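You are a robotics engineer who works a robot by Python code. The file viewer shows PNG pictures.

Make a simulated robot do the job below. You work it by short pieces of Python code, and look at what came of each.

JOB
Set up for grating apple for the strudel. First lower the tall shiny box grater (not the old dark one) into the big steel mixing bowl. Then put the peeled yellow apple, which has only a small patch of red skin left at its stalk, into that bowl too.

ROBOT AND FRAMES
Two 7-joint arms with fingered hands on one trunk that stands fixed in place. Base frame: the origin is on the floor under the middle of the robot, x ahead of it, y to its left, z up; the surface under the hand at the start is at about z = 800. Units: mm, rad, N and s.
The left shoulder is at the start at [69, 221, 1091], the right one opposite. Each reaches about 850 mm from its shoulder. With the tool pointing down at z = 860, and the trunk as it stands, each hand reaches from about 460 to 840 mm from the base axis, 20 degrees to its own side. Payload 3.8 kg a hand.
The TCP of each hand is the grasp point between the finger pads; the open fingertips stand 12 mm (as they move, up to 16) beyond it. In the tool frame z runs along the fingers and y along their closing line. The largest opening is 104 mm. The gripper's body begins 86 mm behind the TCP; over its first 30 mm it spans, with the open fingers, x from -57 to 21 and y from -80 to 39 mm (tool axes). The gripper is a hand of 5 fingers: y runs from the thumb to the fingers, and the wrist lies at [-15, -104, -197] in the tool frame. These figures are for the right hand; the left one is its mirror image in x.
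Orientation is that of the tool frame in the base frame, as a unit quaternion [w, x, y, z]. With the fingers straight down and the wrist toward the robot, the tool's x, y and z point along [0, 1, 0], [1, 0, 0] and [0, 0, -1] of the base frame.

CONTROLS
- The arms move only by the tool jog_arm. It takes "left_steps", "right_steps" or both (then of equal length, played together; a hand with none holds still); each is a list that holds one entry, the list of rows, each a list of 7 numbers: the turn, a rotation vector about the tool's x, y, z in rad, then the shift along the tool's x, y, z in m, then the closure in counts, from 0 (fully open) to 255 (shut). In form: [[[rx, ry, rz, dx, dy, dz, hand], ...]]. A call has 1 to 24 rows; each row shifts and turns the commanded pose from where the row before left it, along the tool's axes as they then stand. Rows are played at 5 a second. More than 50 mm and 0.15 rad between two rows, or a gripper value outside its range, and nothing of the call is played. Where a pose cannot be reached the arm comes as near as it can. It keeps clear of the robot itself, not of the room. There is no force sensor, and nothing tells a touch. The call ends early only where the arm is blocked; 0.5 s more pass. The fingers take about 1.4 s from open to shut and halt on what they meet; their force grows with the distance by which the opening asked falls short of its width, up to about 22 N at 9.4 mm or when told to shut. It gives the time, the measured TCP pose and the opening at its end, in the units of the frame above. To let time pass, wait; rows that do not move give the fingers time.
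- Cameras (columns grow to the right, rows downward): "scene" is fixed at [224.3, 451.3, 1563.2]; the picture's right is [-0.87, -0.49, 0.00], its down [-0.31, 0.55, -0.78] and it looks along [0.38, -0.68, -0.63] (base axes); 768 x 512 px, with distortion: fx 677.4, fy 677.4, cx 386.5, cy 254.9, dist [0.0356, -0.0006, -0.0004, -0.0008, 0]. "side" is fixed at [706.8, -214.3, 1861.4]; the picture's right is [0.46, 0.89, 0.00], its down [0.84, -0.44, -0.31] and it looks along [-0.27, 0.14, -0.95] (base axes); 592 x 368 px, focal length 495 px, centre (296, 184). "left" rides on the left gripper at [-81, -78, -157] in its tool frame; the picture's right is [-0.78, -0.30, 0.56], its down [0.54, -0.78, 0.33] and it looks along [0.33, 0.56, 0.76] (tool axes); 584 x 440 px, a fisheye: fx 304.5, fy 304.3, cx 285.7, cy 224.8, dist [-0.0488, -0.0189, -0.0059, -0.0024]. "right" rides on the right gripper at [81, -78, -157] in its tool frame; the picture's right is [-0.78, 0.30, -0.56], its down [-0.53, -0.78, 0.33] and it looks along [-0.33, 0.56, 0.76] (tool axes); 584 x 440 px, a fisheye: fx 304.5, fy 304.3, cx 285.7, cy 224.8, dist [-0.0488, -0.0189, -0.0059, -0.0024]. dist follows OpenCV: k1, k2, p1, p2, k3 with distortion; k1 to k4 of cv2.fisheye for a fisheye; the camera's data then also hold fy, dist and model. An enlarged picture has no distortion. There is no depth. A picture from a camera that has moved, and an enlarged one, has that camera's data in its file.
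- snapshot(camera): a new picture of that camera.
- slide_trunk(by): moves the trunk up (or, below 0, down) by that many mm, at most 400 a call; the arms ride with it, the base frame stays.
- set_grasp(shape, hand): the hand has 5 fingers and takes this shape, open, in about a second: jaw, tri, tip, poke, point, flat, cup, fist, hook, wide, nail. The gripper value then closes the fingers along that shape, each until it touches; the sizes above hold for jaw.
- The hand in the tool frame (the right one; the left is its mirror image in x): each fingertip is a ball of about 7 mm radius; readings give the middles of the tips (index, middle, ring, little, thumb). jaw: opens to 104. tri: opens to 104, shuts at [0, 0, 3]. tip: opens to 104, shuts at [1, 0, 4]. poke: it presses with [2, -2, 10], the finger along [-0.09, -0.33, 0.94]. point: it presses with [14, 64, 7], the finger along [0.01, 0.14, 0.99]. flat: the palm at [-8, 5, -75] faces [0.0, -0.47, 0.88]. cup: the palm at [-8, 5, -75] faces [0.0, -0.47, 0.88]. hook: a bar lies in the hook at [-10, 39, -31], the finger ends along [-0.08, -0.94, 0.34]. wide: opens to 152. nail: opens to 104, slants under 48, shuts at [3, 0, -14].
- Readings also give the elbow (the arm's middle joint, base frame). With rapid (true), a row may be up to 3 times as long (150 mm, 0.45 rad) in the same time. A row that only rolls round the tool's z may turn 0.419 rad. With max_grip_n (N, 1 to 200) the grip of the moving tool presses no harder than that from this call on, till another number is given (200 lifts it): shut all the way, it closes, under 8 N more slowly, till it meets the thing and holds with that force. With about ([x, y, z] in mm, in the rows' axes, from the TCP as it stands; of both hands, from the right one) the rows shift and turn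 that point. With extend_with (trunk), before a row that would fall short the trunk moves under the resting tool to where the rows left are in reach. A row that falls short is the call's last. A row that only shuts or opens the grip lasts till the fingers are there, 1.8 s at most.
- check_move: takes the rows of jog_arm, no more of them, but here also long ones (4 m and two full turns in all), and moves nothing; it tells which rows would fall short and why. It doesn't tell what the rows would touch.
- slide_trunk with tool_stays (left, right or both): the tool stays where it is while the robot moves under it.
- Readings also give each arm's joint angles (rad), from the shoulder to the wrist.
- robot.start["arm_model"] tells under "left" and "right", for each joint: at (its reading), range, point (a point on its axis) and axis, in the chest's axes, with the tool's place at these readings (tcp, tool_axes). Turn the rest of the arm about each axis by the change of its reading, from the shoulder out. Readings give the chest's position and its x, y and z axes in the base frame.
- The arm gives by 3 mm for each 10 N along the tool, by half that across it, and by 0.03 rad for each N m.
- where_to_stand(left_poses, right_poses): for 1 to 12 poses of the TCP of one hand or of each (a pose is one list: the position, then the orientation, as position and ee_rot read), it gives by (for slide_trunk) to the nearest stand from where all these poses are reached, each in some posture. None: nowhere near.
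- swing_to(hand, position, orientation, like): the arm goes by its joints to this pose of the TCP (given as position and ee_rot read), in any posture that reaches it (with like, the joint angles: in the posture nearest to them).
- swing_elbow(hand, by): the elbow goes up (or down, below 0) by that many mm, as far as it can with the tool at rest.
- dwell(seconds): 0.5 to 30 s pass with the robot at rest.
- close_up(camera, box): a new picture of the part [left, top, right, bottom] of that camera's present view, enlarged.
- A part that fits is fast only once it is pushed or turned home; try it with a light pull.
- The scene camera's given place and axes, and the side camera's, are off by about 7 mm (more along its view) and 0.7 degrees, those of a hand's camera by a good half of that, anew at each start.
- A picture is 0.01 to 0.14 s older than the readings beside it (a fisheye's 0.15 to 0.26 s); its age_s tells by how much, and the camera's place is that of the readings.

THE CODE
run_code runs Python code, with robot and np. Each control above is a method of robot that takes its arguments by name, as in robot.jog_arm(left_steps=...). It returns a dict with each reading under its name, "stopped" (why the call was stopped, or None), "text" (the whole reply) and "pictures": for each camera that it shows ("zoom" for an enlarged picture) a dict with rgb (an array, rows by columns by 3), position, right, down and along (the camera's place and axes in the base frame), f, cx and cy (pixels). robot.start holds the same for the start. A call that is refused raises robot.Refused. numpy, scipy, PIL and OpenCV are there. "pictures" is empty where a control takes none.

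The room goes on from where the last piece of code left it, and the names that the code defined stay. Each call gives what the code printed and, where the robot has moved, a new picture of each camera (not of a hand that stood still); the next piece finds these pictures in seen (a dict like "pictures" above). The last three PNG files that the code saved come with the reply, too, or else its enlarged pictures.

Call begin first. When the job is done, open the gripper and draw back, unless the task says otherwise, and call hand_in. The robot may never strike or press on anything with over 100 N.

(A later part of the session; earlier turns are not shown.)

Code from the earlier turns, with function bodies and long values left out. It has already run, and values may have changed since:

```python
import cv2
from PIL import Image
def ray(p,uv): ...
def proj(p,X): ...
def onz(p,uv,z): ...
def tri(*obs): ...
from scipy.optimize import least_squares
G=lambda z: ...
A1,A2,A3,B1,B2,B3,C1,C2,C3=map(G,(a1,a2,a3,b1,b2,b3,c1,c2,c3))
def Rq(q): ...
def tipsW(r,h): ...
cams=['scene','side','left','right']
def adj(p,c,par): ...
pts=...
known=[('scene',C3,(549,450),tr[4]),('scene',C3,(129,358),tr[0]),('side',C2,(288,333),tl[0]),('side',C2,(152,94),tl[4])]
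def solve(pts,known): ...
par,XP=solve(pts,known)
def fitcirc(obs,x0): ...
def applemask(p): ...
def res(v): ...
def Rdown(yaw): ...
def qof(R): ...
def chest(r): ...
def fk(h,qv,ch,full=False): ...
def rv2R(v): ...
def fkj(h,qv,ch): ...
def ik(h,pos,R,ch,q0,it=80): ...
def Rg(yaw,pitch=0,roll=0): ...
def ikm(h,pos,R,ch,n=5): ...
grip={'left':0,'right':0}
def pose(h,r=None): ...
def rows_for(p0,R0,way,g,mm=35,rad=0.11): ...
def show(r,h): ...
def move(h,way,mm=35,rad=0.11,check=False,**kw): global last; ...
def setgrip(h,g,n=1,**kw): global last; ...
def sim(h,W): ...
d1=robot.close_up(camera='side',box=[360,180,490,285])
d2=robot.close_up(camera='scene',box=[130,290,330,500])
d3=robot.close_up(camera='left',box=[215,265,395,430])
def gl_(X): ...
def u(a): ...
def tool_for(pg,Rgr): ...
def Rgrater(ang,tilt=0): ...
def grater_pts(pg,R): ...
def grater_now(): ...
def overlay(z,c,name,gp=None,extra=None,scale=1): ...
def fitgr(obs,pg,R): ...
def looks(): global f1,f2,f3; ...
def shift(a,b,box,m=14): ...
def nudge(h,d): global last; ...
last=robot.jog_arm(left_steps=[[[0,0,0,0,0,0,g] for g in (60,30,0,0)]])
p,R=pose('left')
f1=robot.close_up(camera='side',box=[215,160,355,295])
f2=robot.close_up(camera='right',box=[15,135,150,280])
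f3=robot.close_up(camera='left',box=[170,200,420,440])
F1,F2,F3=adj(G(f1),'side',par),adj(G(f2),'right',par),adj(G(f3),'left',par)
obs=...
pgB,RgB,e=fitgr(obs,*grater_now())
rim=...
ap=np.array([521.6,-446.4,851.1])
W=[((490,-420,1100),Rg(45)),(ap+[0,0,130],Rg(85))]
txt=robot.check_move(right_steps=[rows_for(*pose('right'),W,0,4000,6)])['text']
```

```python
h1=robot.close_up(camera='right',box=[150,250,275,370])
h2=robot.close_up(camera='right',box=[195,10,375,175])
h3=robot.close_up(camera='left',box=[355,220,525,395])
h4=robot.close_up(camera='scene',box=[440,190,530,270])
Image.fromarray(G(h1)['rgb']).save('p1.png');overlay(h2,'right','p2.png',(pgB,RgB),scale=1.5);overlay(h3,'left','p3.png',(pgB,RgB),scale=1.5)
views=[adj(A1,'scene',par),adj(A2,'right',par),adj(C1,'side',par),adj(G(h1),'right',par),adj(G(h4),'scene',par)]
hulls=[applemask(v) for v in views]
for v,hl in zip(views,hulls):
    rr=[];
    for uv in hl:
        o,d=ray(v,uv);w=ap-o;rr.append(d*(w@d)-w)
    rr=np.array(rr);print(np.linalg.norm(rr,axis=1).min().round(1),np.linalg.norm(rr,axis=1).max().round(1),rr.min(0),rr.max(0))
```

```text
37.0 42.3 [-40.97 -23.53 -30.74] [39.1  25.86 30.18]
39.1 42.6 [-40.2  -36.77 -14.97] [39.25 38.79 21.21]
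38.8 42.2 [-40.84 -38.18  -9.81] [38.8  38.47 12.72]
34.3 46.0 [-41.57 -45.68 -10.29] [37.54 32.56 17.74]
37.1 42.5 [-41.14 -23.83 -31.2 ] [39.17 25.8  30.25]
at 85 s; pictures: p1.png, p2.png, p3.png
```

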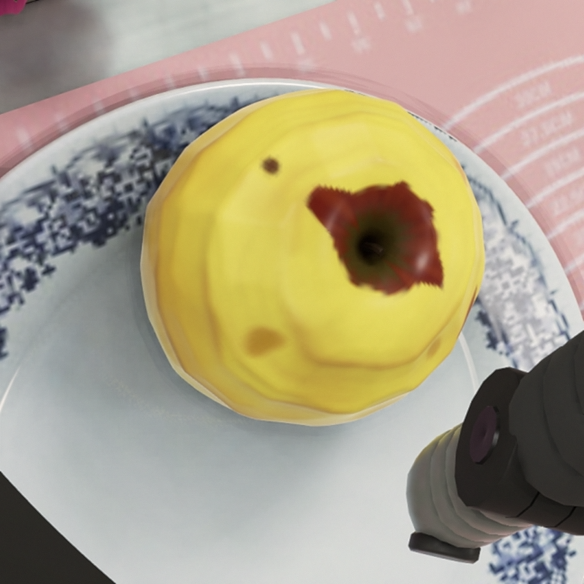

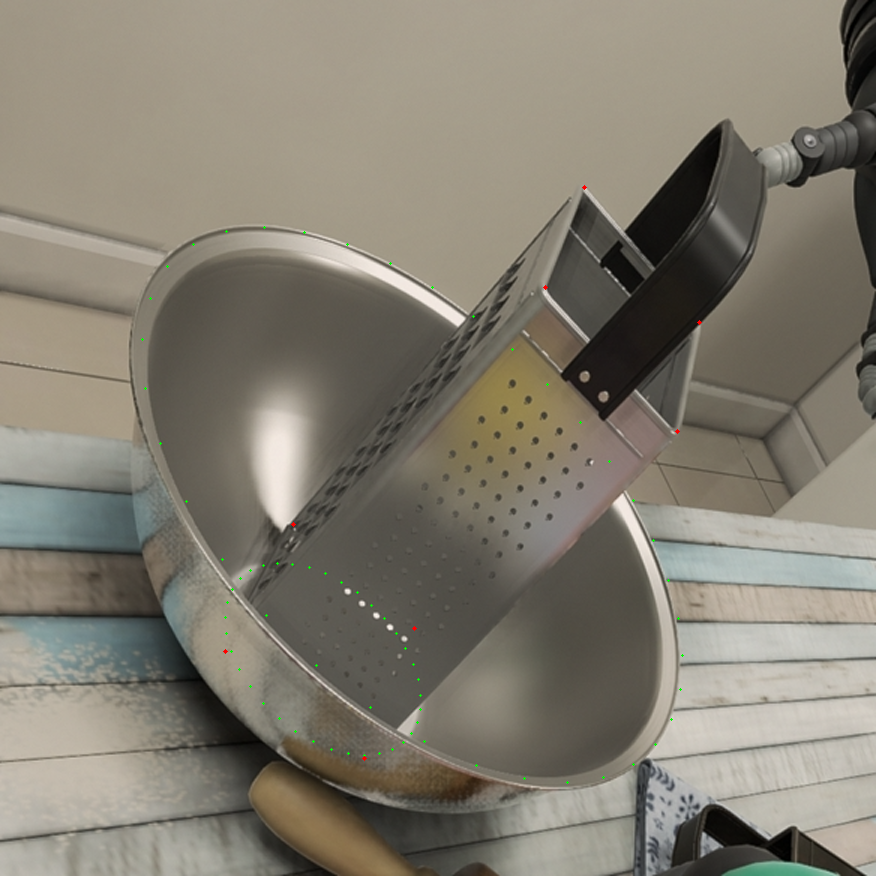

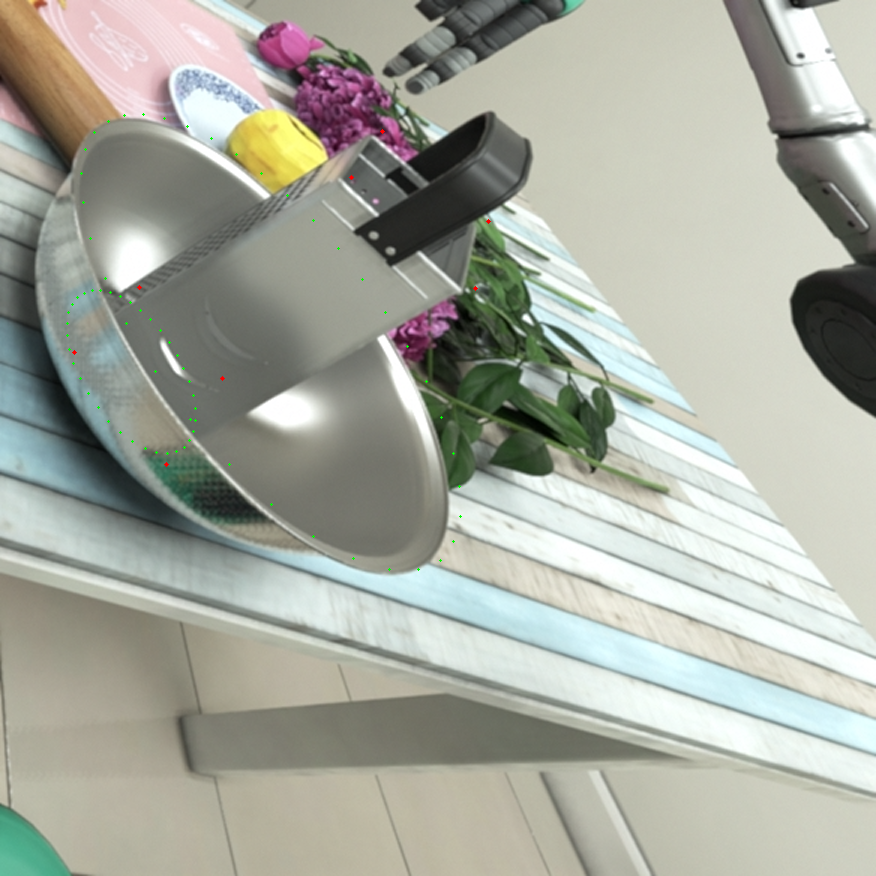

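```python
pts2=dict(pts)
gH1,gH2,gH3=G(h1),G(h2),G(h3);gF1,gF2,gF3=G(f1),G(f2),G(f3)
s15=lambda a,b:(a/1.5,b/1.5)
pts2['spot']=pts['spot']+[('right',gH1,(270,166))]
pts2['stalk']=pts['stalk']+[('right',gH1,(370,247))]
pts2['g4']=[('side',gF1,(264,217)),('right',gF2,(470,214)),('right',gH2,s15(674,437)),('left',gH3,s15(367,134))]
pts2['g5']=[('side',gF1,(223,139)),('right',gF2,(397,277)),('left',gF3,(476,214)),('right',gH2,s15(540,292)),('left',gH3,s15(478,222))]
pts2['g6']=[('side',gF1,(329,89)),('right',gF2,(232,190)),('left',gF3,(356,252)),('right',gH2,s15(582,190)),('left',gH3,s15(461,291))]
pts2['g7']=[('side',gF1,(366,166)),('left',gF3,(319,143)),('left',gH3,s15(339,177))]
gD1,gD2,gD3=G(d1),G(d2),G(d3)
pts2['d_tnr']=[('side',gD1,(221,108)),('left',gD3,(213,360)),('left',E3raw,(303,377))] if False else [('side',gD1,(221,108)),('left',gD3,(213,360))]
pts2['d_tfr']=[('side',gD1,(259,254)),('left',gD3,(448,284))]
pts2['d_tfl']=[('side',gD1,(368,233)),('scene',gD2,(250,139)),('left',gD3,(371,103))]
pts2['d_bnr']=[('side',gD1,(148,173)),('scene',gD2,(501,396)),('left',gD3,(67,470))]
key=lambda c,p:(c,)+tuple(np.round(p['position'],0))
groups=sorted({key(c,p) for v in pts2.values() for c,p,uv in v if c in('left','right')});print(groups)
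def adj2(p,c,par,gp):
    q=adj(p,c,par);k=key(c,p)
    if k in groups:
        g=gp[6*groups.index(k):6*groups.index(k)+6];Rr=rv2R(g[3:])
        q['position']=q['position']+g[:3]
        for a in('right','down','along'):q[a]=Rr@q[a]
    return q
names=list(pts2);X0=np.array([tri(*[(adj(p,c,par),uv) for c,p,uv in pts2[n]])[0] for n in names]);ng=6*len(groups)
def ray0(p,uv):
    o,d=ray(p,uv);return np.array([d@p['right'],d@p['down'],d@p['along']])
ob=[(j,c,p,ray0(p,uv)) for j,n in enumerate(names) for c,p,uv in pts2[n]]
kn=[(X,c,p,ray0(p,uv)) for c,p,uv,X in known]
def res(v):
    pa=v[:24];gp=v[24:24+ng];X=v[24+ng:].reshape(-1,3);r=[];cache={}
    for i,c in enumerate(cams):
        s=1 if i<2 else .55
        r+=list(pa[6*i:6*i+3]/(np.array([4,4,8])*s))+list(pa[6*i+3:6*i+6]/(0.008*s))
    r+=list((gp.reshape(-1,6)/np.array([.7,.7,.7,.003,.003,.003])).ravel())
    def cam(c,p):
        k=key(c,p)
        if k not in cache:
            q=adj2(p,c,pa,gp);cache[k]=(q['position'],np.stack([q['right'],q['down'],q['along']],1))
        return cache[k]
    for j,c,p,d in ob:
        o,M=cam(c,p);r+=list(np.cross(M@d,X[j]-o)/.8)
    for x,c,p,d in kn:
        o,M=cam(c,p);r+=list(np.cross(M@d,x-o)/1.5)
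    return np.array(r)
s=least_squares(res,np.r_[par,np.zeros(ng),X0.ravel()],x_scale='jac',max_nfev=15)
par2=s.x[:24];gp2=s.x[24:24+ng];XP2=dict(zip(names,s.x[24+ng:].reshape(-1,3)))
for i,c in enumerate(cams):print(c,par2[6*i:6*i+3],np.degrees(par2[6*i+3:6*i+6]))
for n in names: print(n,tri(*[(adj2(p,c,par2,gp2),uv) for c,p,uv in pts2[n]]))
rays=[]
for c,p in (('scene',A1),('right',A2),('side',C1),('right',gH1)):
    qq=adj2(p,c,par2,gp2);rays+=[ray(qq,uv) for uv in applemask(p)]
def res(v):
    S=1/v[3:6];r=[]
    for o,d in rays:
        oo=(o-v[:3])*S;dd=d*S;dd/=np.linalg.norm(dd);r.append((np.linalg.norm(np.cross(oo,dd))-1)*v[3])
    return r
s=least_squares(res,[520,-440,850,38,38,35]);print('apple',s.x,np.std(s.fun));apfit=s.x
```

```text
[('left', np.float64(436.0), np.float64(54.0), np.float64(1207.0)), ('left', np.float64(508.0), np.float64(30.0), np.float64(1263.0)), ('left', np.float64(511.0), np.float64(73.0), np.float64(1187.0)), ('left', np.float64(585.0), np.float64(267.0), np.float64(1105.0)), ('right', np.float64(353.0), np.float64(-278.0), np.float64(1335.0)), ('right', np.float64(354.0), np.float64(-279.0), np.float64(1336.0)), ('right', np.float64(433.0), np.float64(-516.0), np.float64(1137.0))]
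scene [1.9  0.2  0.58] [-0.85  0.56 -1.32]
side [ 2.01 -0.17  6.61] [-0.2  -0.04 -0.31]
left [ 1.94 -0.67  3.71] [0.09 0.04 0.04]
right [ 2.4   1.1  -6.01] [0.11 0.1  0.07]
tnr (array([652.42,  83.97, 977.88]), [0.5, 0.8, 0.7])
tnl (array([669.84, 137.81, 977.87]), [0.6, 0.5, 0.2])
tfl (array([741.75, 116.87, 978.37]), [0.5, 0.5])
tfr (array([725.94,  61.98, 977.06]), [0.0, 0.0])
bnr (array([643.07,  80.09, 799.05]), [0.3, 0.7, 0.9, 1.2])
bnl (array([662.73, 146.77, 799.67]), [0.4, 0.4])
bfr (array([731.86,  53.28, 798.93]), [0.7, 0.8, 0.4])
bfl (array([752.7 , 120.49, 795.4 ]), [0.0, 0.0])
spot (array([ 497.08, -444.71,  873.49]), [0.5, 0.3, 0.2, 0.4])
stalk (array([ 528.67, -451.88,  869.94]), [0.4, 0.3, 0.3, 0.5])
hole (array([971.3 ,  37.75, 804.63]), [0.5, 0.5, 0.9])
g4 (array([ 531.8 , -167.29,  987.65]), [0.3, 0.6, 0.7, 0.4])
g5 (array([ 474.47, -168.12,  992.9 ]), [0.6, 0.6, 1.1, 0.7, 0.4])
g6 (array([474.29, -89.86, 989.86]), [0.3, 0.4, 1.4, 0.9, 0.6])
g7 (array([532.1 , -92.72, 987.5 ]), [0.5, 0.7, 0.5])
d_tnr (array([591.05,  68.79, 980.27]), [0.2, 0.2])
d_tfr (array([665.36,  47.2 , 977.69]), [0.1, 0.1])
d_tfl (array([681.55, 102.07, 978.91]), [0.1, 0.2, 0.2])
d_bnr (array([582.3,  64.6, 799.3]), [0.2, 0.3, 0.1])
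apple [ 523.56 -451.89  845.29   41.89   40.1    39.3 ] 0.9123748737317326
at 85 s; pictures: none, as the robot has not moved
```

```python
par=par2
AJ=lambda p,c:adj2(p,c,par2,gp2)
def fitcirc2(obs,x0):
    def res(v):
        r=[]
        for q,uvs in obs:
            for uv in uvs:
                o,d=ray(q,uv);X=o+d*(v[2]-o[2])/d[2];r.append((np.hypot(X[0]-v[0],X[1]-v[1])-v[3])*abs(d[2])**.5)
        return r
    s=least_squares(res,x0);return s.x,np.array(res(s.x))
rim,e=fitcirc2([(AJ(gF1,'side'),[(125,186),(456,184),(291,20),(291,343)]),(AJ(gF2,'right'),[(79,290),(573,290),(340,466),(185,159),(480,176)]),
 (AJ(gH2,'right'),[s15(265,225),s15(131,360),s15(679,670),s15(560,786),s15(400,268),s15(260,622)]),(AJ(gH3,'left'),[s15(125,118),s15(447,500),s15(390,573),s15(73,190),s15(200,445)]),
 (AJ(gF3,'left'),[(300,96),(490,320),(360,477),(160,300)])],[496,-130,900,118]);print(rim,e)
bc3=np.array([rim[0],rim[1],0])
sils=[(AJ(gH2,'right'),[s15(*a) for a in [(132,480),(140,545),(160,600),(190,660),(240,722),(300,770),(380,803),(450,813),(500,805)]]),(AJ(gH3,'left'),[s15(*a) for a in [(48,212),(36,270),(45,335),(75,400),(120,462),(180,512),(240,540),(300,553)]])]
for z in range(800,901,10):
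    print(z,[round(min(np.linalg.norm(onz(q,uv,z)[:2]-bc3[:2]) for uv in s_),1) for q,s_ in sils])
# inner edge of the flange
print([np.linalg.norm(onz(AJ(gF1,'side'),uv,rim[2]-4)[:2]-bc3[:2]).round(1) for uv in [(135,186),(446,184)]])
obs=[(AJ(gF1,'side'),0,(255,264)),(AJ(gF1,'side'),3,(361,212)),(AJ(gF2,'right'),0,(474,338)),(AJ(gF2,'right'),1,(408,404)),(AJ(gF2,'right'),2,(271,337))]
for i in (4,5,6,7): obs+=[(AJ(p,c),i,uv) for c,p,uv in pts2['g%d'%i]]
pgB,RgB,e=fitgr(obs,pgB,RgB);print(pgB,RgB,e,'tilt',np.degrees(np.arccos(RgB[2,2])));print(grater_pts(pgB,RgB))
```

```text
[ 495.08 -132.1   899.3   119.33] [ 0.28  1.01 -0.22  0.97  0.17  0.78 -0.38 -0.67 -3.77  0.98  0.26  1.04 -0.07  1.67 -0.19 -0.07 -1.51 -0.03  0.9   0.04  0.07  0.48 -0.61 -0.56]
800 [np.float64(59.3), np.float64(52.3)]
810 [np.float64(68.9), np.float64(63.9)]
820 [np.float64(78.5), np.float64(75.5)]
830 [np.float64(87.8), np.float64(87.1)]
840 [np.float64(95.0), np.float64(96.0)]
850 [np.float64(101.7), np.float64(100.9)]
860 [np.float64(105.3), np.float64(105.3)]
870 [np.float64(110.1), np.float64(107.8)]
880 [np.float64(116.0), np.float64(112.5)]
890 [np.float64(122.9), np.float64(119.0)]
900 [np.float64(130.5), np.float64(127.2)]
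[np.float64(112.9), np.float64(113.4)]
[ 490.99 -133.35  811.95] [[-0.01  1.    0.07]
 [-1.   -0.01  0.02]
 [ 0.02 -0.07  1.  ]] 0.9108169629816851 tilt 4.0620364777813105
[[ 525.04 -179.71  812.64]
 [ 456.21 -178.86  817.28]
 [ 457.21  -86.89  815.24]
 [ 526.05  -87.74  810.6 ]
 [ 530.73 -168.17  988.45]
 [ 474.46 -167.47  992.25]
 [ 475.29  -90.89  990.54]
 [ 531.56  -91.59  986.75]]
at 85 s; pictures: none, as the robot has not moved
```

```python
ap=apfit[:3].copy()
for c,p in (('side',C1),('right',A2),('right',gH1)):
    q=AJ(p,c);rr=[]
    for uv in applemask(p):
        o,d=ray(q,uv);w=ap-o;rr.append(d*(w@d)-w)
    rr=np.array(rr);dv=(ap-o)/np.linalg.norm(ap-o)
    out=[]
    for a in range(0,180,15):
        e=u(a)-dv*(u(a)@dv);e/=np.linalg.norm(e);out.append((rr@e).max()-(rr@e).min())
    print(c,np.array(out).round(1),dv)
# flower edge nearest the apple
for n,obs in (('petal',[(AJ(A1,'scene'),(656,245)),(AJ(C1,'side'),(185,92))]),):
    print(n,tri(*obs))
k1=robot.close_up(camera='right',box=[40,140,300,400])
q=adj(G(k1),'right',par);im=q['rgb'].copy()
for r_ in (60,70,80):
    for uv in proj(q,[ap+r_*u(a)+[0,0,30] for a in range(0,360,15)]): cv2.circle(im,tuple(int(v) for v in uv),2,(0,255,0),-1)
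for a in (0,90,180,270):
    uv=proj(q,ap+90*u(a)+[0,0,30])[0];cv2.putText(im,str(a),tuple(int(v) for v in uv),0,.6,(255,0,0),2)
Image.fromarray(im).save('p1.png')
```

```text
side [81.8 82.2 80.9 80.2 79.9 79.3 79.5 80.9 80.6 81.7 81.4 82.5] [-0.17 -0.23 -0.96]
right [85.  82.6 81.5 80.6 79.7 79.6 80.6 81.1 82.2 82.7 83.6 83.3] [ 0.31 -0.31 -0.9 ]
right [83.6 84.  82.  81.2 81.1 80.7 81.  80.1 79.9 80.9 82.6 83.7] [ 0.28  0.21 -0.94]
petal (array([ 451.66, -507.07,  848.22]), [0.0, 0.0])
at 87 s; pictures: p1.png
```

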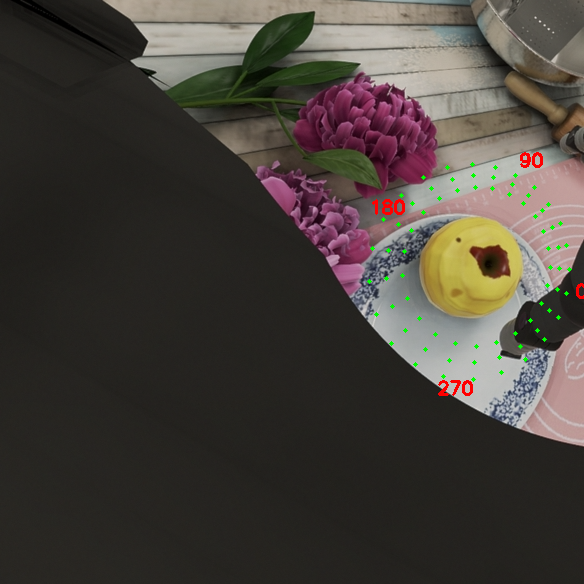

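```python
RA=Rg(-3)
W=[(ap+[0,0,125],RA),(ap+[0,0,62],RA)]
sim('right',W+[(ap+[0,0,6],RA)])
txt=robot.check_move(right_steps=[rows_for(*pose('right'),W,0,4000,6)])['text'];print(txt)
if 'every row' in txt:
    move('right',W,mm=15)
    print(last['right_fingertips'],last['right_finger_gap'])
    k1=robot.close_up(camera='right',box=[130,160,380,410])
    k2=robot.close_up(camera='scene',box=[410,120,570,280])
    q=adj(G(k1),'right',par);o=q['position']
    rr=[]
    for uv in applemask(G(k1)):
        o,d=ray(q,uv);w=ap-o;rr.append(d*(w@d)-w)
    rr=np.array(rr);print(rr.min(0),rr.max(0))
    print(proj(q,tipsW(last,'right')),proj(q,XP2['stalk']),proj(q,XP2['spot']))
```

```text
[ 523.56 -451.89  970.29] 0.1 [ 1.    1.55 -0.57  1.81  1.41 -1.18  0.32] [ 101. -513. 1094.] [ 418. -461. 1167.]
[ 523.56 -451.89  907.29] 0.1 [ 0.9   1.6  -0.67  1.84  1.38 -0.98  0.37] [  93. -514. 1098.] [ 418. -461. 1105.]
[ 523.56 -451.89  851.29] 0.1 [ 0.83  1.58 -0.75  1.83  1.3  -0.84  0.41] [  96. -513. 1090.] [ 418. -461. 1049.]
every row is in reach
right fingertips at the last pose, as now bent (base frame): [[580.0, -447.0, 905.0], [581.0, -465.0, 904.0], [514.0, -477.0, 963.0], [512.0, -487.0, 970.0], [463.0, -449.0, 907.0]]
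t 93.5 stopped None right [ 524.2 -453.8  907.7] y [ 1.   -0.06 -0.  ] z [-0.   -0.01 -1.  ] gap 97.3 q [0.937, 1.595, -0.696, 1.836, 1.374, -0.99, 0.372] elbow [93.6, -513.2, 1095.6] chest [30.1, -0.3, 1098.6]
  err [ 0.64 -1.91  0.41] 0.54
[[9.6, 56.4, 2.5], [-8.9, 59.3, 4.2], [-25.1, -6.4, -55.0], [-36.4, -8.5, -62.3], [-0.1, -59.5, 1.0]] 97.3
[-41.26 -34.92 -12.13] [38.58 39.65 24.13]
[[385.34 102.18]
 [417.31 121.84]
 [523.14 249.94]
 [567.32 269.88]
 [304.62 397.38]] [[316.54 233.47]] [[279.82 298.62]]
at 94 s; pictures: scene, right, side, 109_zoom.png, 110_zoom.png
```

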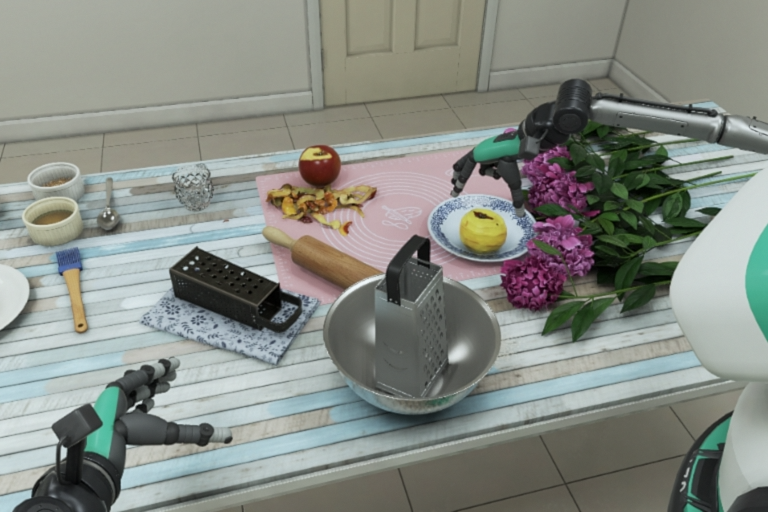

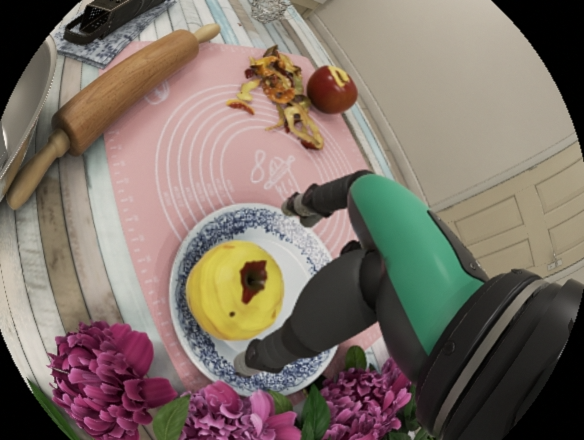

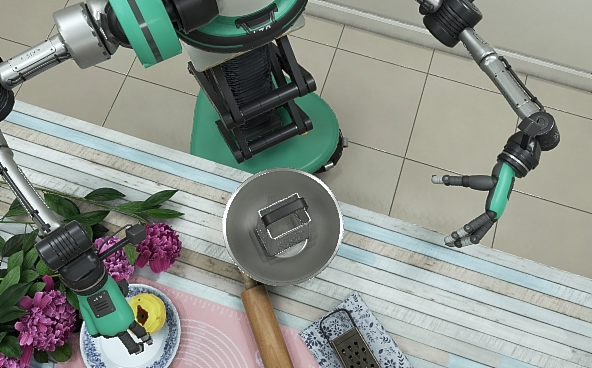

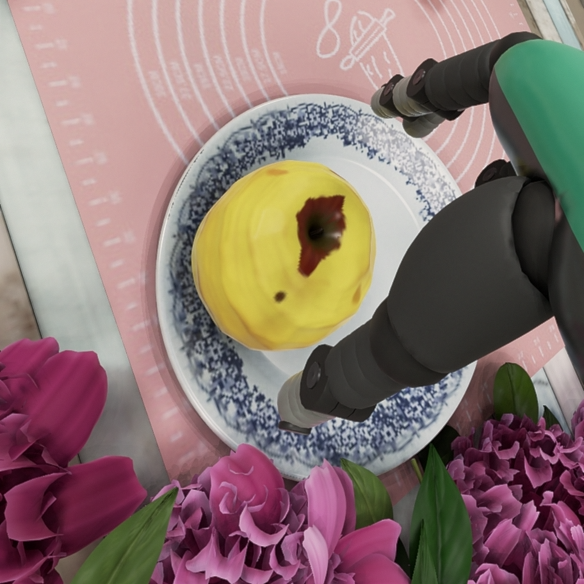

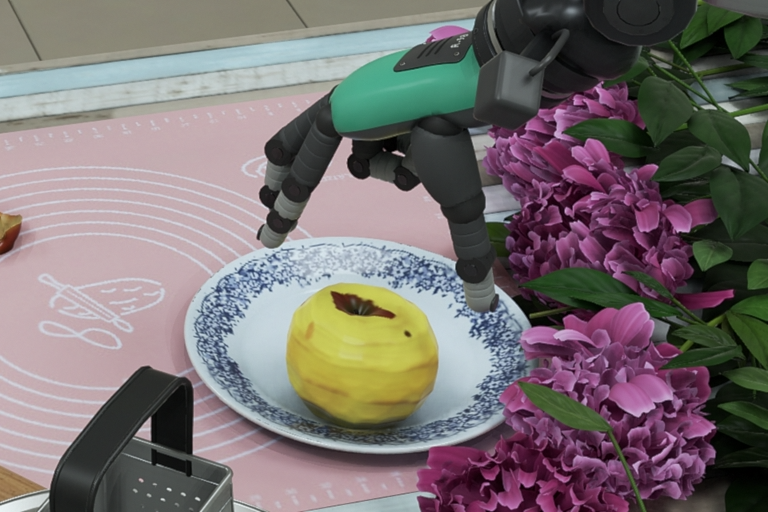

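```python
PA=np.array([523.0,-451.2,852.0])
move('right',[(PA+[0,0,25],RA),(PA,RA)],mm=7)
k1=robot.close_up(camera='right',box=[150,160,400,410])
k2=robot.close_up(camera='scene',box=[430,160,550,270])
k3=robot.close_up(camera='side',box=[90,255,200,360])
```

```text
t 98.0 stopped None right [ 521.  -451.4  852.5] y [ 1.   -0.05  0.  ] z [ 0.  0. -1.] gap 97.3 q [0.853, 1.599, -0.775, 1.843, 1.306, -0.829, 0.419] elbow [94.0, -512.6, 1095.1] chest [30.1, -0.3, 1098.6]
  err [-2.  -0.2  0.5] 0.27
at 98 s; pictures: scene, right, side, 113_zoom.png, 114_zoom.png, 115_zoom.png
```

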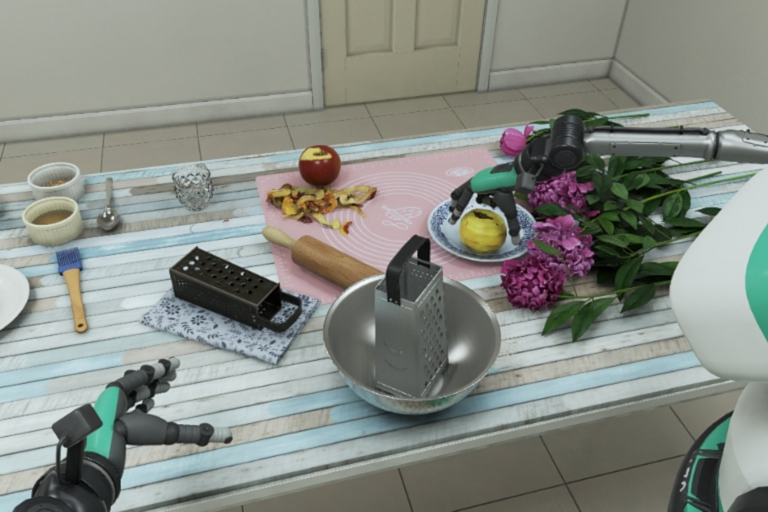

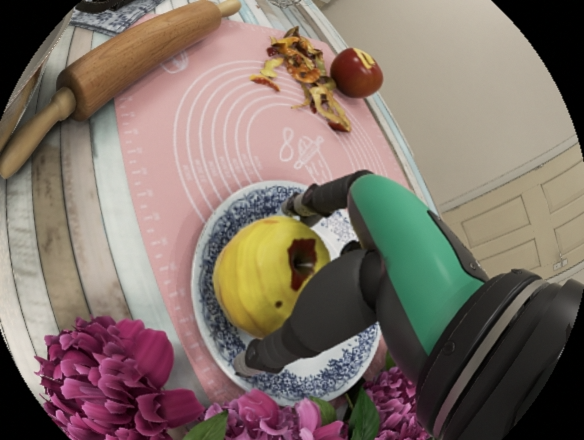

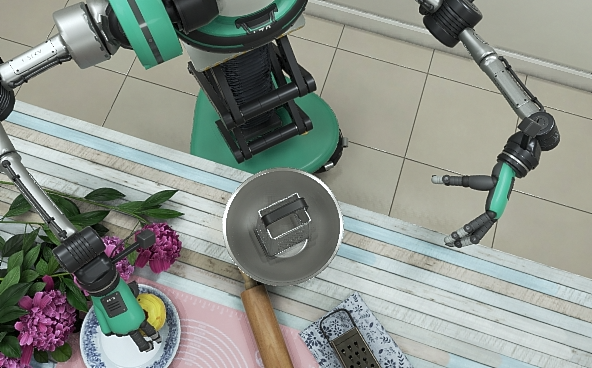

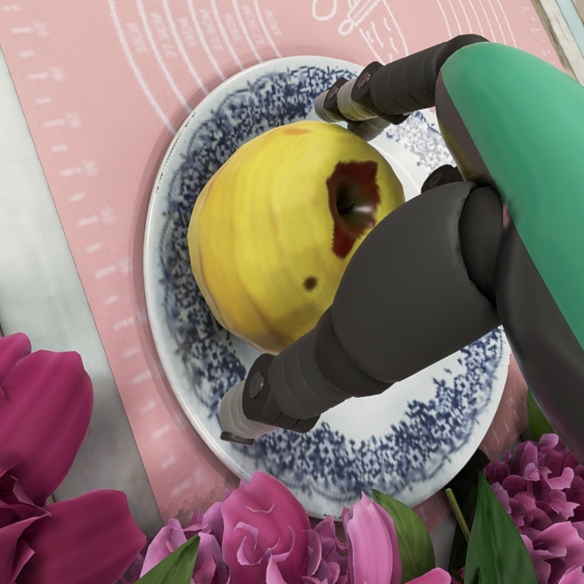

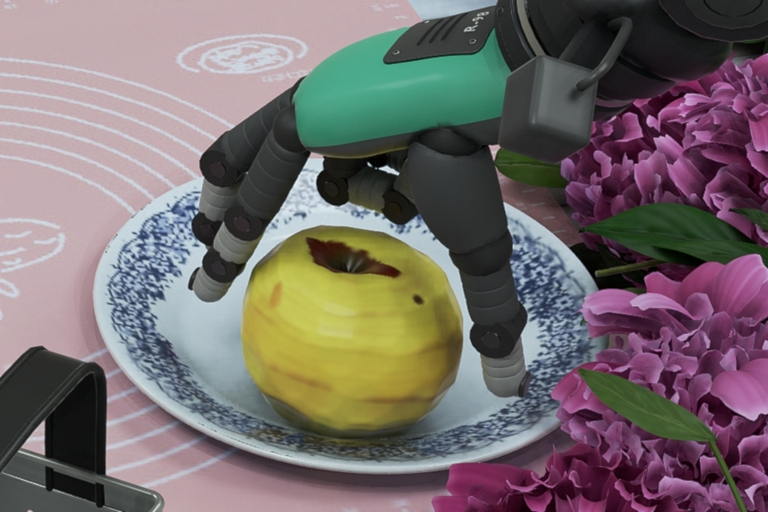

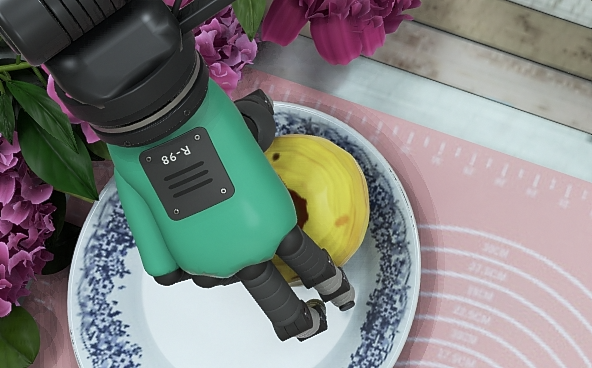

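```python
nudge('right',[1.5,0,-2])
last=robot.jog_arm(right_steps=[[[0,0,0,0,0,0,g] for g in (15,30,42,54,66,78,90,110)]],max_grip_n=15);grip['right']=110
show(last,'right');print(last['right_fingertips'])
k1=robot.close_up(camera='right',box=[150,160,400,410])
k2=robot.close_up(camera='scene',box=[430,160,550,270])
```

```text
t 103.6 stopped None right [ 523.9 -450.8  849.7] y [ 1.   -0.05  0.  ] z [ 0.  0. -1.] gap 80.8 q [0.852, 1.59, -0.775, 1.84, 1.299, -0.829, 0.419] elbow [96.7, -514.0, 1091.2] chest [30.3, -0.4, 1098.6]
[[8.8, 46.9, 5.3], [-8.8, 49.5, 3.9], [-25.1, -3.4, -66.1], [-36.8, -5.1, -70.9], [0.4, -42.7, 4.2]]
at 104 s; pictures: scene, right, side, 119_zoom.png, 120_zoom.png
```

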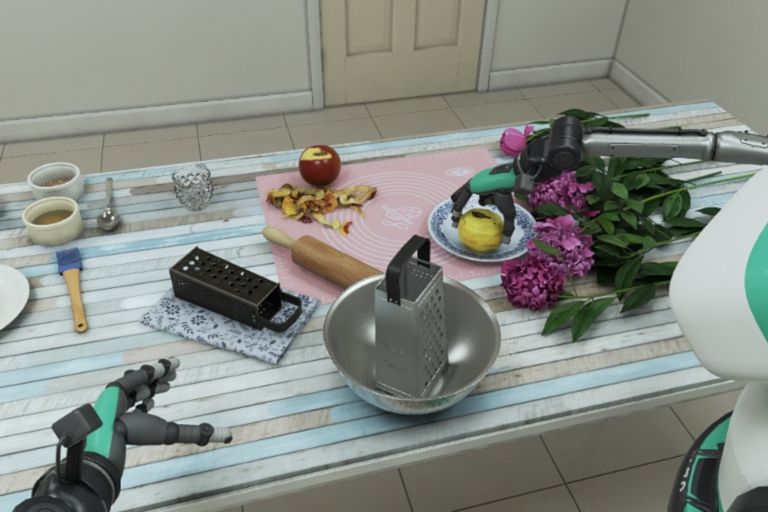

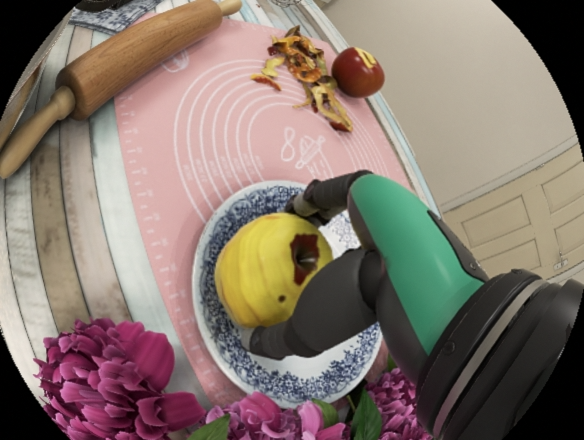

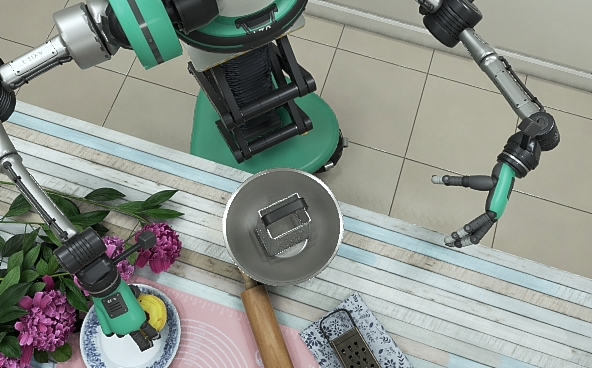

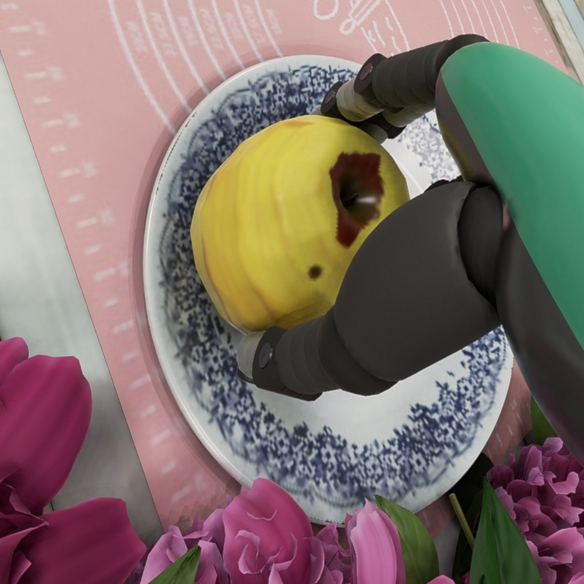

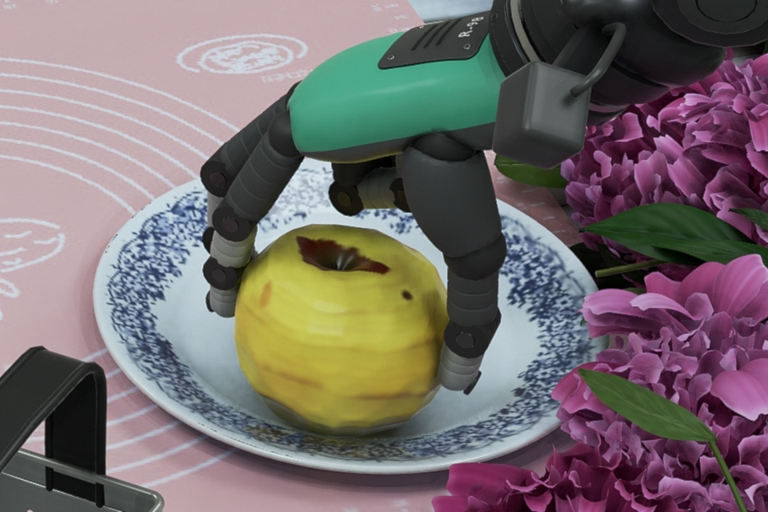

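```python
refA=G(k1)['rgb'].copy()
p,R=pose('right')
move('right',[(p+[0,0,30],R)],mm=6)
print(last['right_fingertips'])
k1=robot.close_up(camera='right',box=[150,160,400,410])
k2=robot.close_up(camera='scene',box=[430,150,550,270])
print(shift(refA,G(k1)['rgb'],(295,150,365,285)))
```

```text
t 105.4 stopped None right [ 523.6 -449.5  880.8] y [ 1.   -0.05  0.  ] z [ 0.  0. -1.] gap 80.8 q [0.887, 1.606, -0.73, 1.85, 1.346, -0.901, 0.396] elbow [92.0, -513.9, 1098.1] chest [30.3, -0.5, 1098.6]
  err [-0.3  1.3  1.1] 0.0
[[8.8, 46.9, 5.3], [-8.8, 49.5, 3.9], [-25.1, -3.4, -66.1], [-36.8, -5.1, -70.9], [0.4, -42.7, 4.2]]
(array([0.62, 0.12]), 1.0)
at 105 s; pictures: scene, right, side, 123_zoom.png, 124_zoom.png
```

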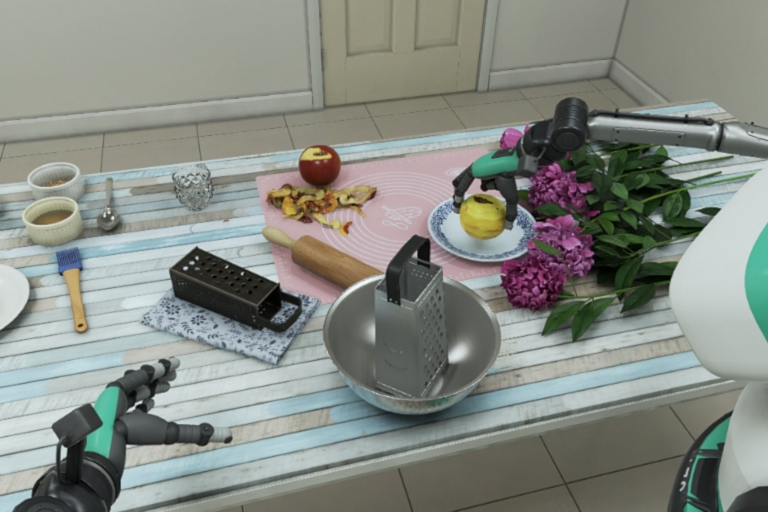

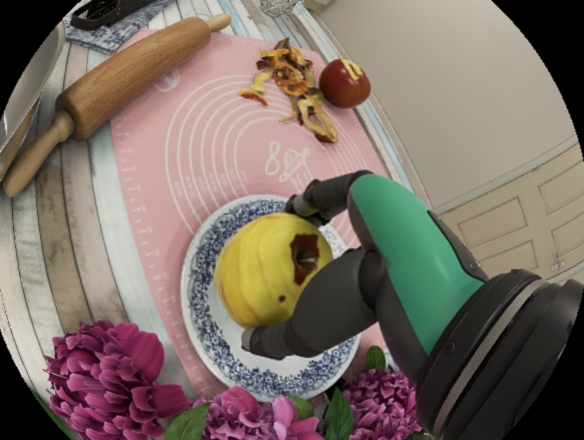

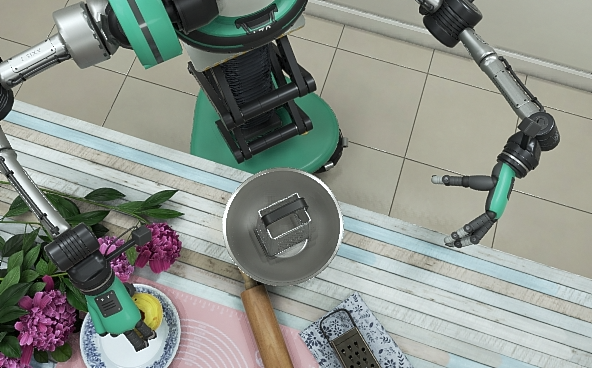

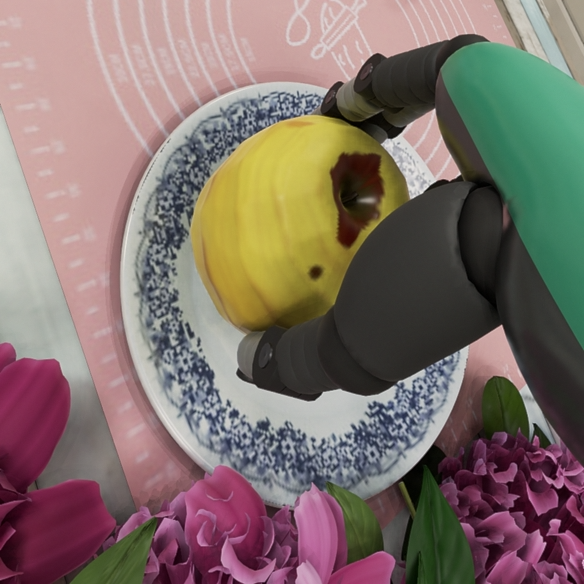

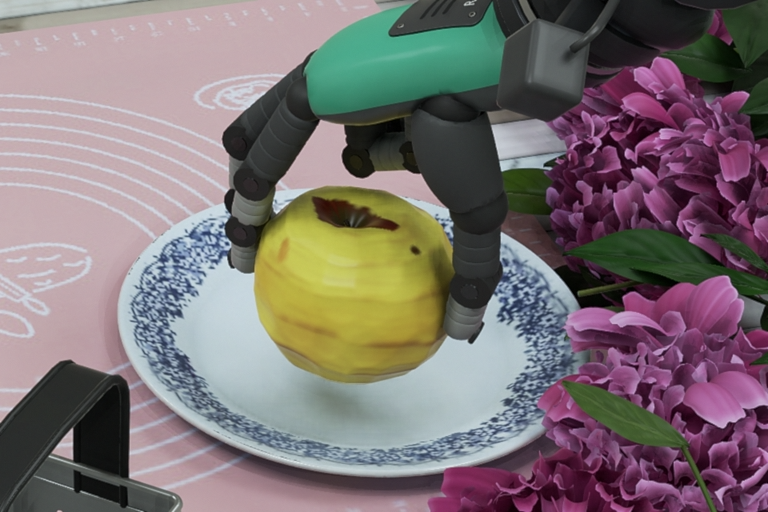

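```python
RP=Rg(89.4)
p,R=pose('right')
W=[(np.r_[p[:2],975],R),((590,-340,980),Rg(55)),((600,-230,980),RP),((590,-134.5,975),RP)]
sim('right',W+[((568,-134.5,885),RP)])
txt=robot.check_move(right_steps=[rows_for(*pose('right'),W,110,4000,6)])['text'];print(txt)
def looksA(save=True):
    global m1,m2,m3,m4
    m1=robot.close_up(camera='scene',box=[300,220,520,425])
    m2=robot.close_up(camera='left',box=[355,200,525,390])
    m3=robot.close_up(camera='right',box=[60,60,400,400])
if 'every row' in txt:
    move('right',W,mm=18,rad=0.09)
    looksA()
```

```text
[ 523.6 -449.5  975. ] 0.0 [ 1.03  1.55 -0.58  1.81  1.41 -1.19  0.33] [ 102. -513. 1093.] [ 418. -459. 1172.]
[ 590. -340.  980.] 0.0 [ 1.35  0.95 -0.62  1.32  1.6  -1.58 -0.7 ] [ 245. -450. 1036.] [ 542. -434. 1177.]
[ 600. -230.  980.] 0.0 [ 1.51  0.63 -0.73  1.08  1.65 -1.8  -1.11] [ 315. -376. 1047.] [ 614. -335. 1177.]
[ 590.  -134.5  975. ] 0.2 [ 1.48  0.52 -0.77  1.23  1.62 -1.7  -0.92] [ 327. -350. 1033.] [ 604. -239. 1172.]
[ 568.  -134.5  885. ] 0.2 [ 1.26  0.61 -0.78  1.4   1.59 -1.56 -0.95] [ 297. -373.  984.] [ 582. -239. 1082.]
every row is in reach
right fingertips at the last pose, as now bent (base frame): [[581.0, -88.0, 970.0], [599.0, -86.0, 971.0], [614.0, -139.0, 1040.0], [626.0, -141.0, 1045.0], [589.0, -178.0, 971.0]]
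t 112.8 stopped None right [ 590.  -134.7  974.1] y [ 0.01  1.   -0.  ] z [-0.  0. -1.] gap 82.0 q [1.477, 0.532, -0.777, 1.236, 1.63, -1.688, -0.915] elbow [325.2, -351.8, 1034.0] chest [30.6, 0.9, 1100.4]
  err [ 0.  -0.2 -0.9] 0.31
at 113 s; pictures: scene, right, side, 129_zoom.png, 130_zoom.png, 131_zoom.png
```

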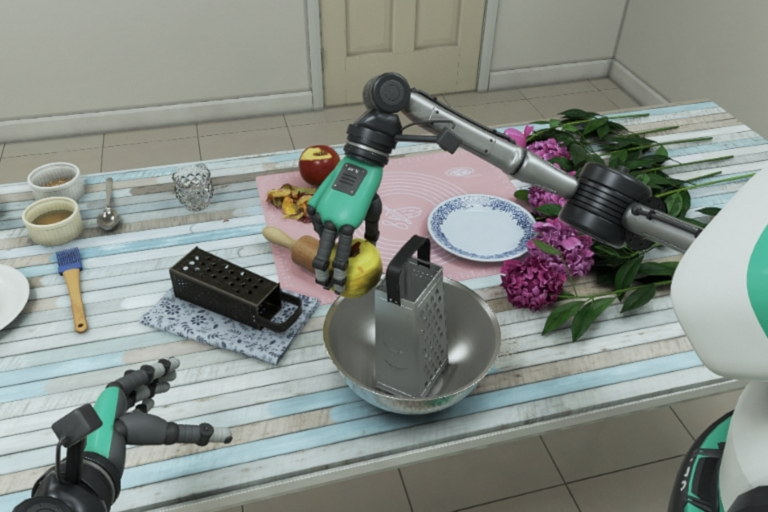

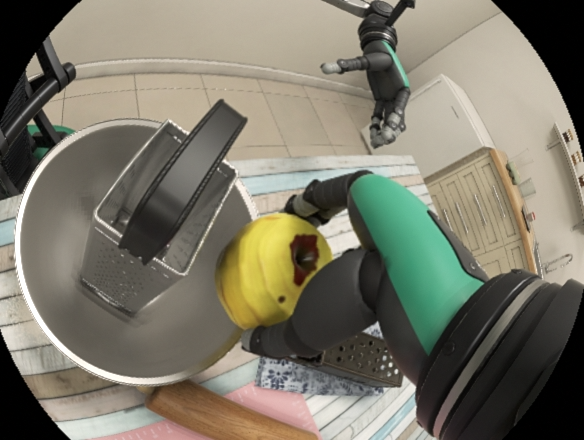

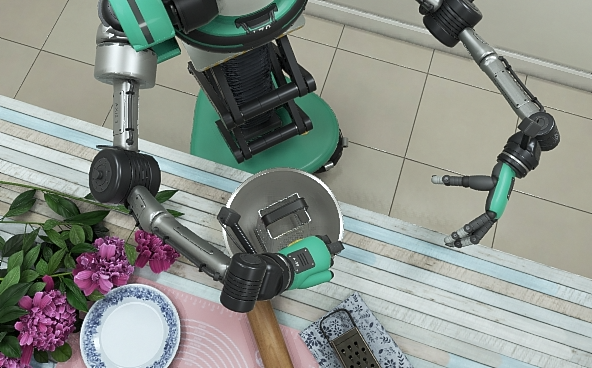

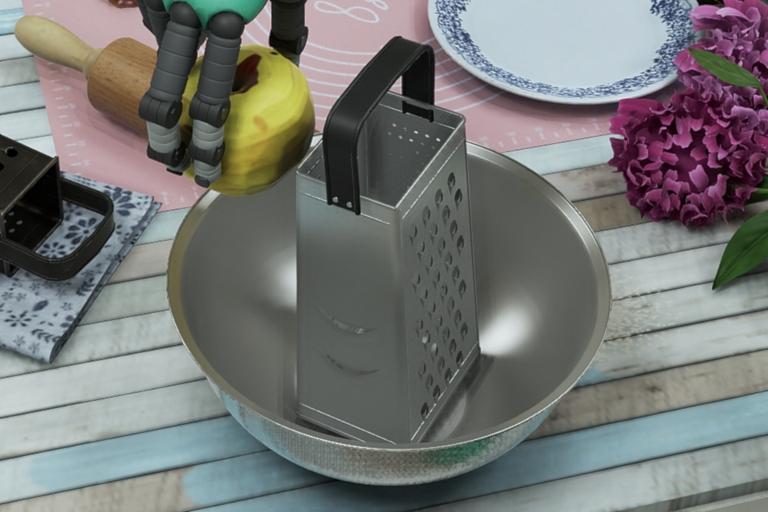

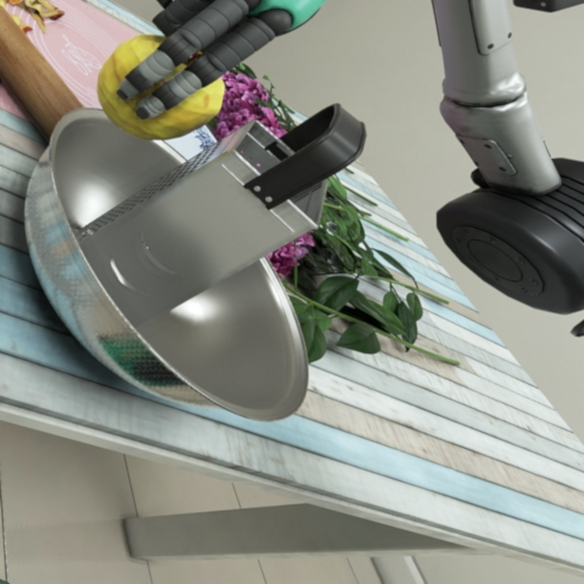

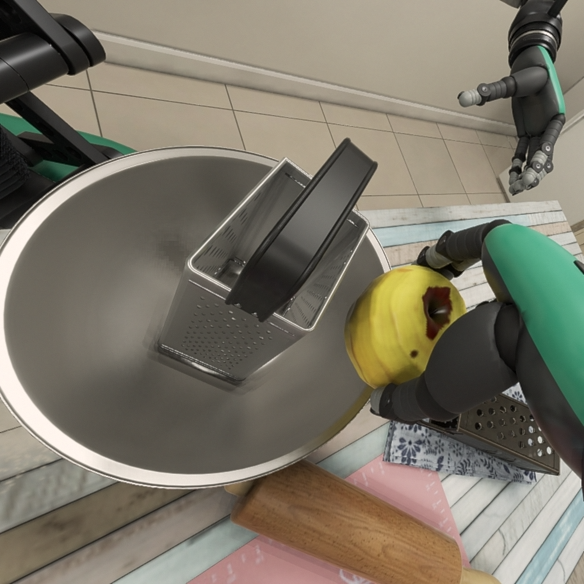

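```python
def applefit(views,c0):
    rays=[]
    for q,uvs in views: rays+=[ray(q,uv) for uv in uvs]
    def res(v): return [np.linalg.norm(np.cross(v[:3]-o,d))-v[3] for o,d in rays]
    s=least_squares(res,np.r_[c0,40],loss='soft_l1');return s.x,np.std(s.fun)
p,R=pose('right')
v=[(adj(G(m1),'scene',par),[(314,115),(300,70),(255,44),(240,195),(285,176),(180,130)]),(AJ(G(m2),'left'),[(98,90),(110,55),(148,34),(225,90),(205,124),(155,140),(115,122)]),(adj(G(m3),'right',par),[(346,335),(365,290),(410,265),(455,285),(370,385)])]
x,e=applefit(v,p);print(x,e,R.T@(x[:3]-p));aoff=R.T@(x[:3]-p)
refS=G(m1)['rgb'].copy()
def status():
    global m1
    m1=robot.close_up(camera='scene',box=[300,220,520,425]);im=G(m1)['rgb']
    p,R=pose('right')
    return dict(tcp=p,grater_top=shift(refS,im,(385,100,475,220),25),grater_low=shift(refS,im,(410,340,485,420),25),bowl=shift(refS,im,(560,200,625,370),20))
move('right',[((577,-134.7,945),RP),((574,-134.7,926),RP)],mm=7)
print(status());looksA()
```

```text
[ 589.28 -132.12  967.76   40.18] 2.108791381746971 [0.73 2.57 6.34]
t 114.8 stopped None right [ 573.3 -134.8  926.3] y [ 0.  1. -0.] z [-0. -0. -1.] gap 81.6 q [1.368, 0.606, -0.803, 1.361, 1.642, -1.609, -0.918] elbow [305.7, -369.9, 1007.2] chest [30.7, 0.6, 1097.5]
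  err [-0.7 -0.1  0.3] 0.4
{'tcp': array([ 573.3, -134.8,  926.3]), 'grater_top': (array([-0.88, -0.38]), 0.99), 'grater_low': (array([-0.62, -0.12]), 0.97), 'bowl': (array([-0.62,  0.12]), 0.98)}
at 115 s; pictures: scene, right, side, 135_zoom.png, 136_zoom.png, 137_zoom.png
```

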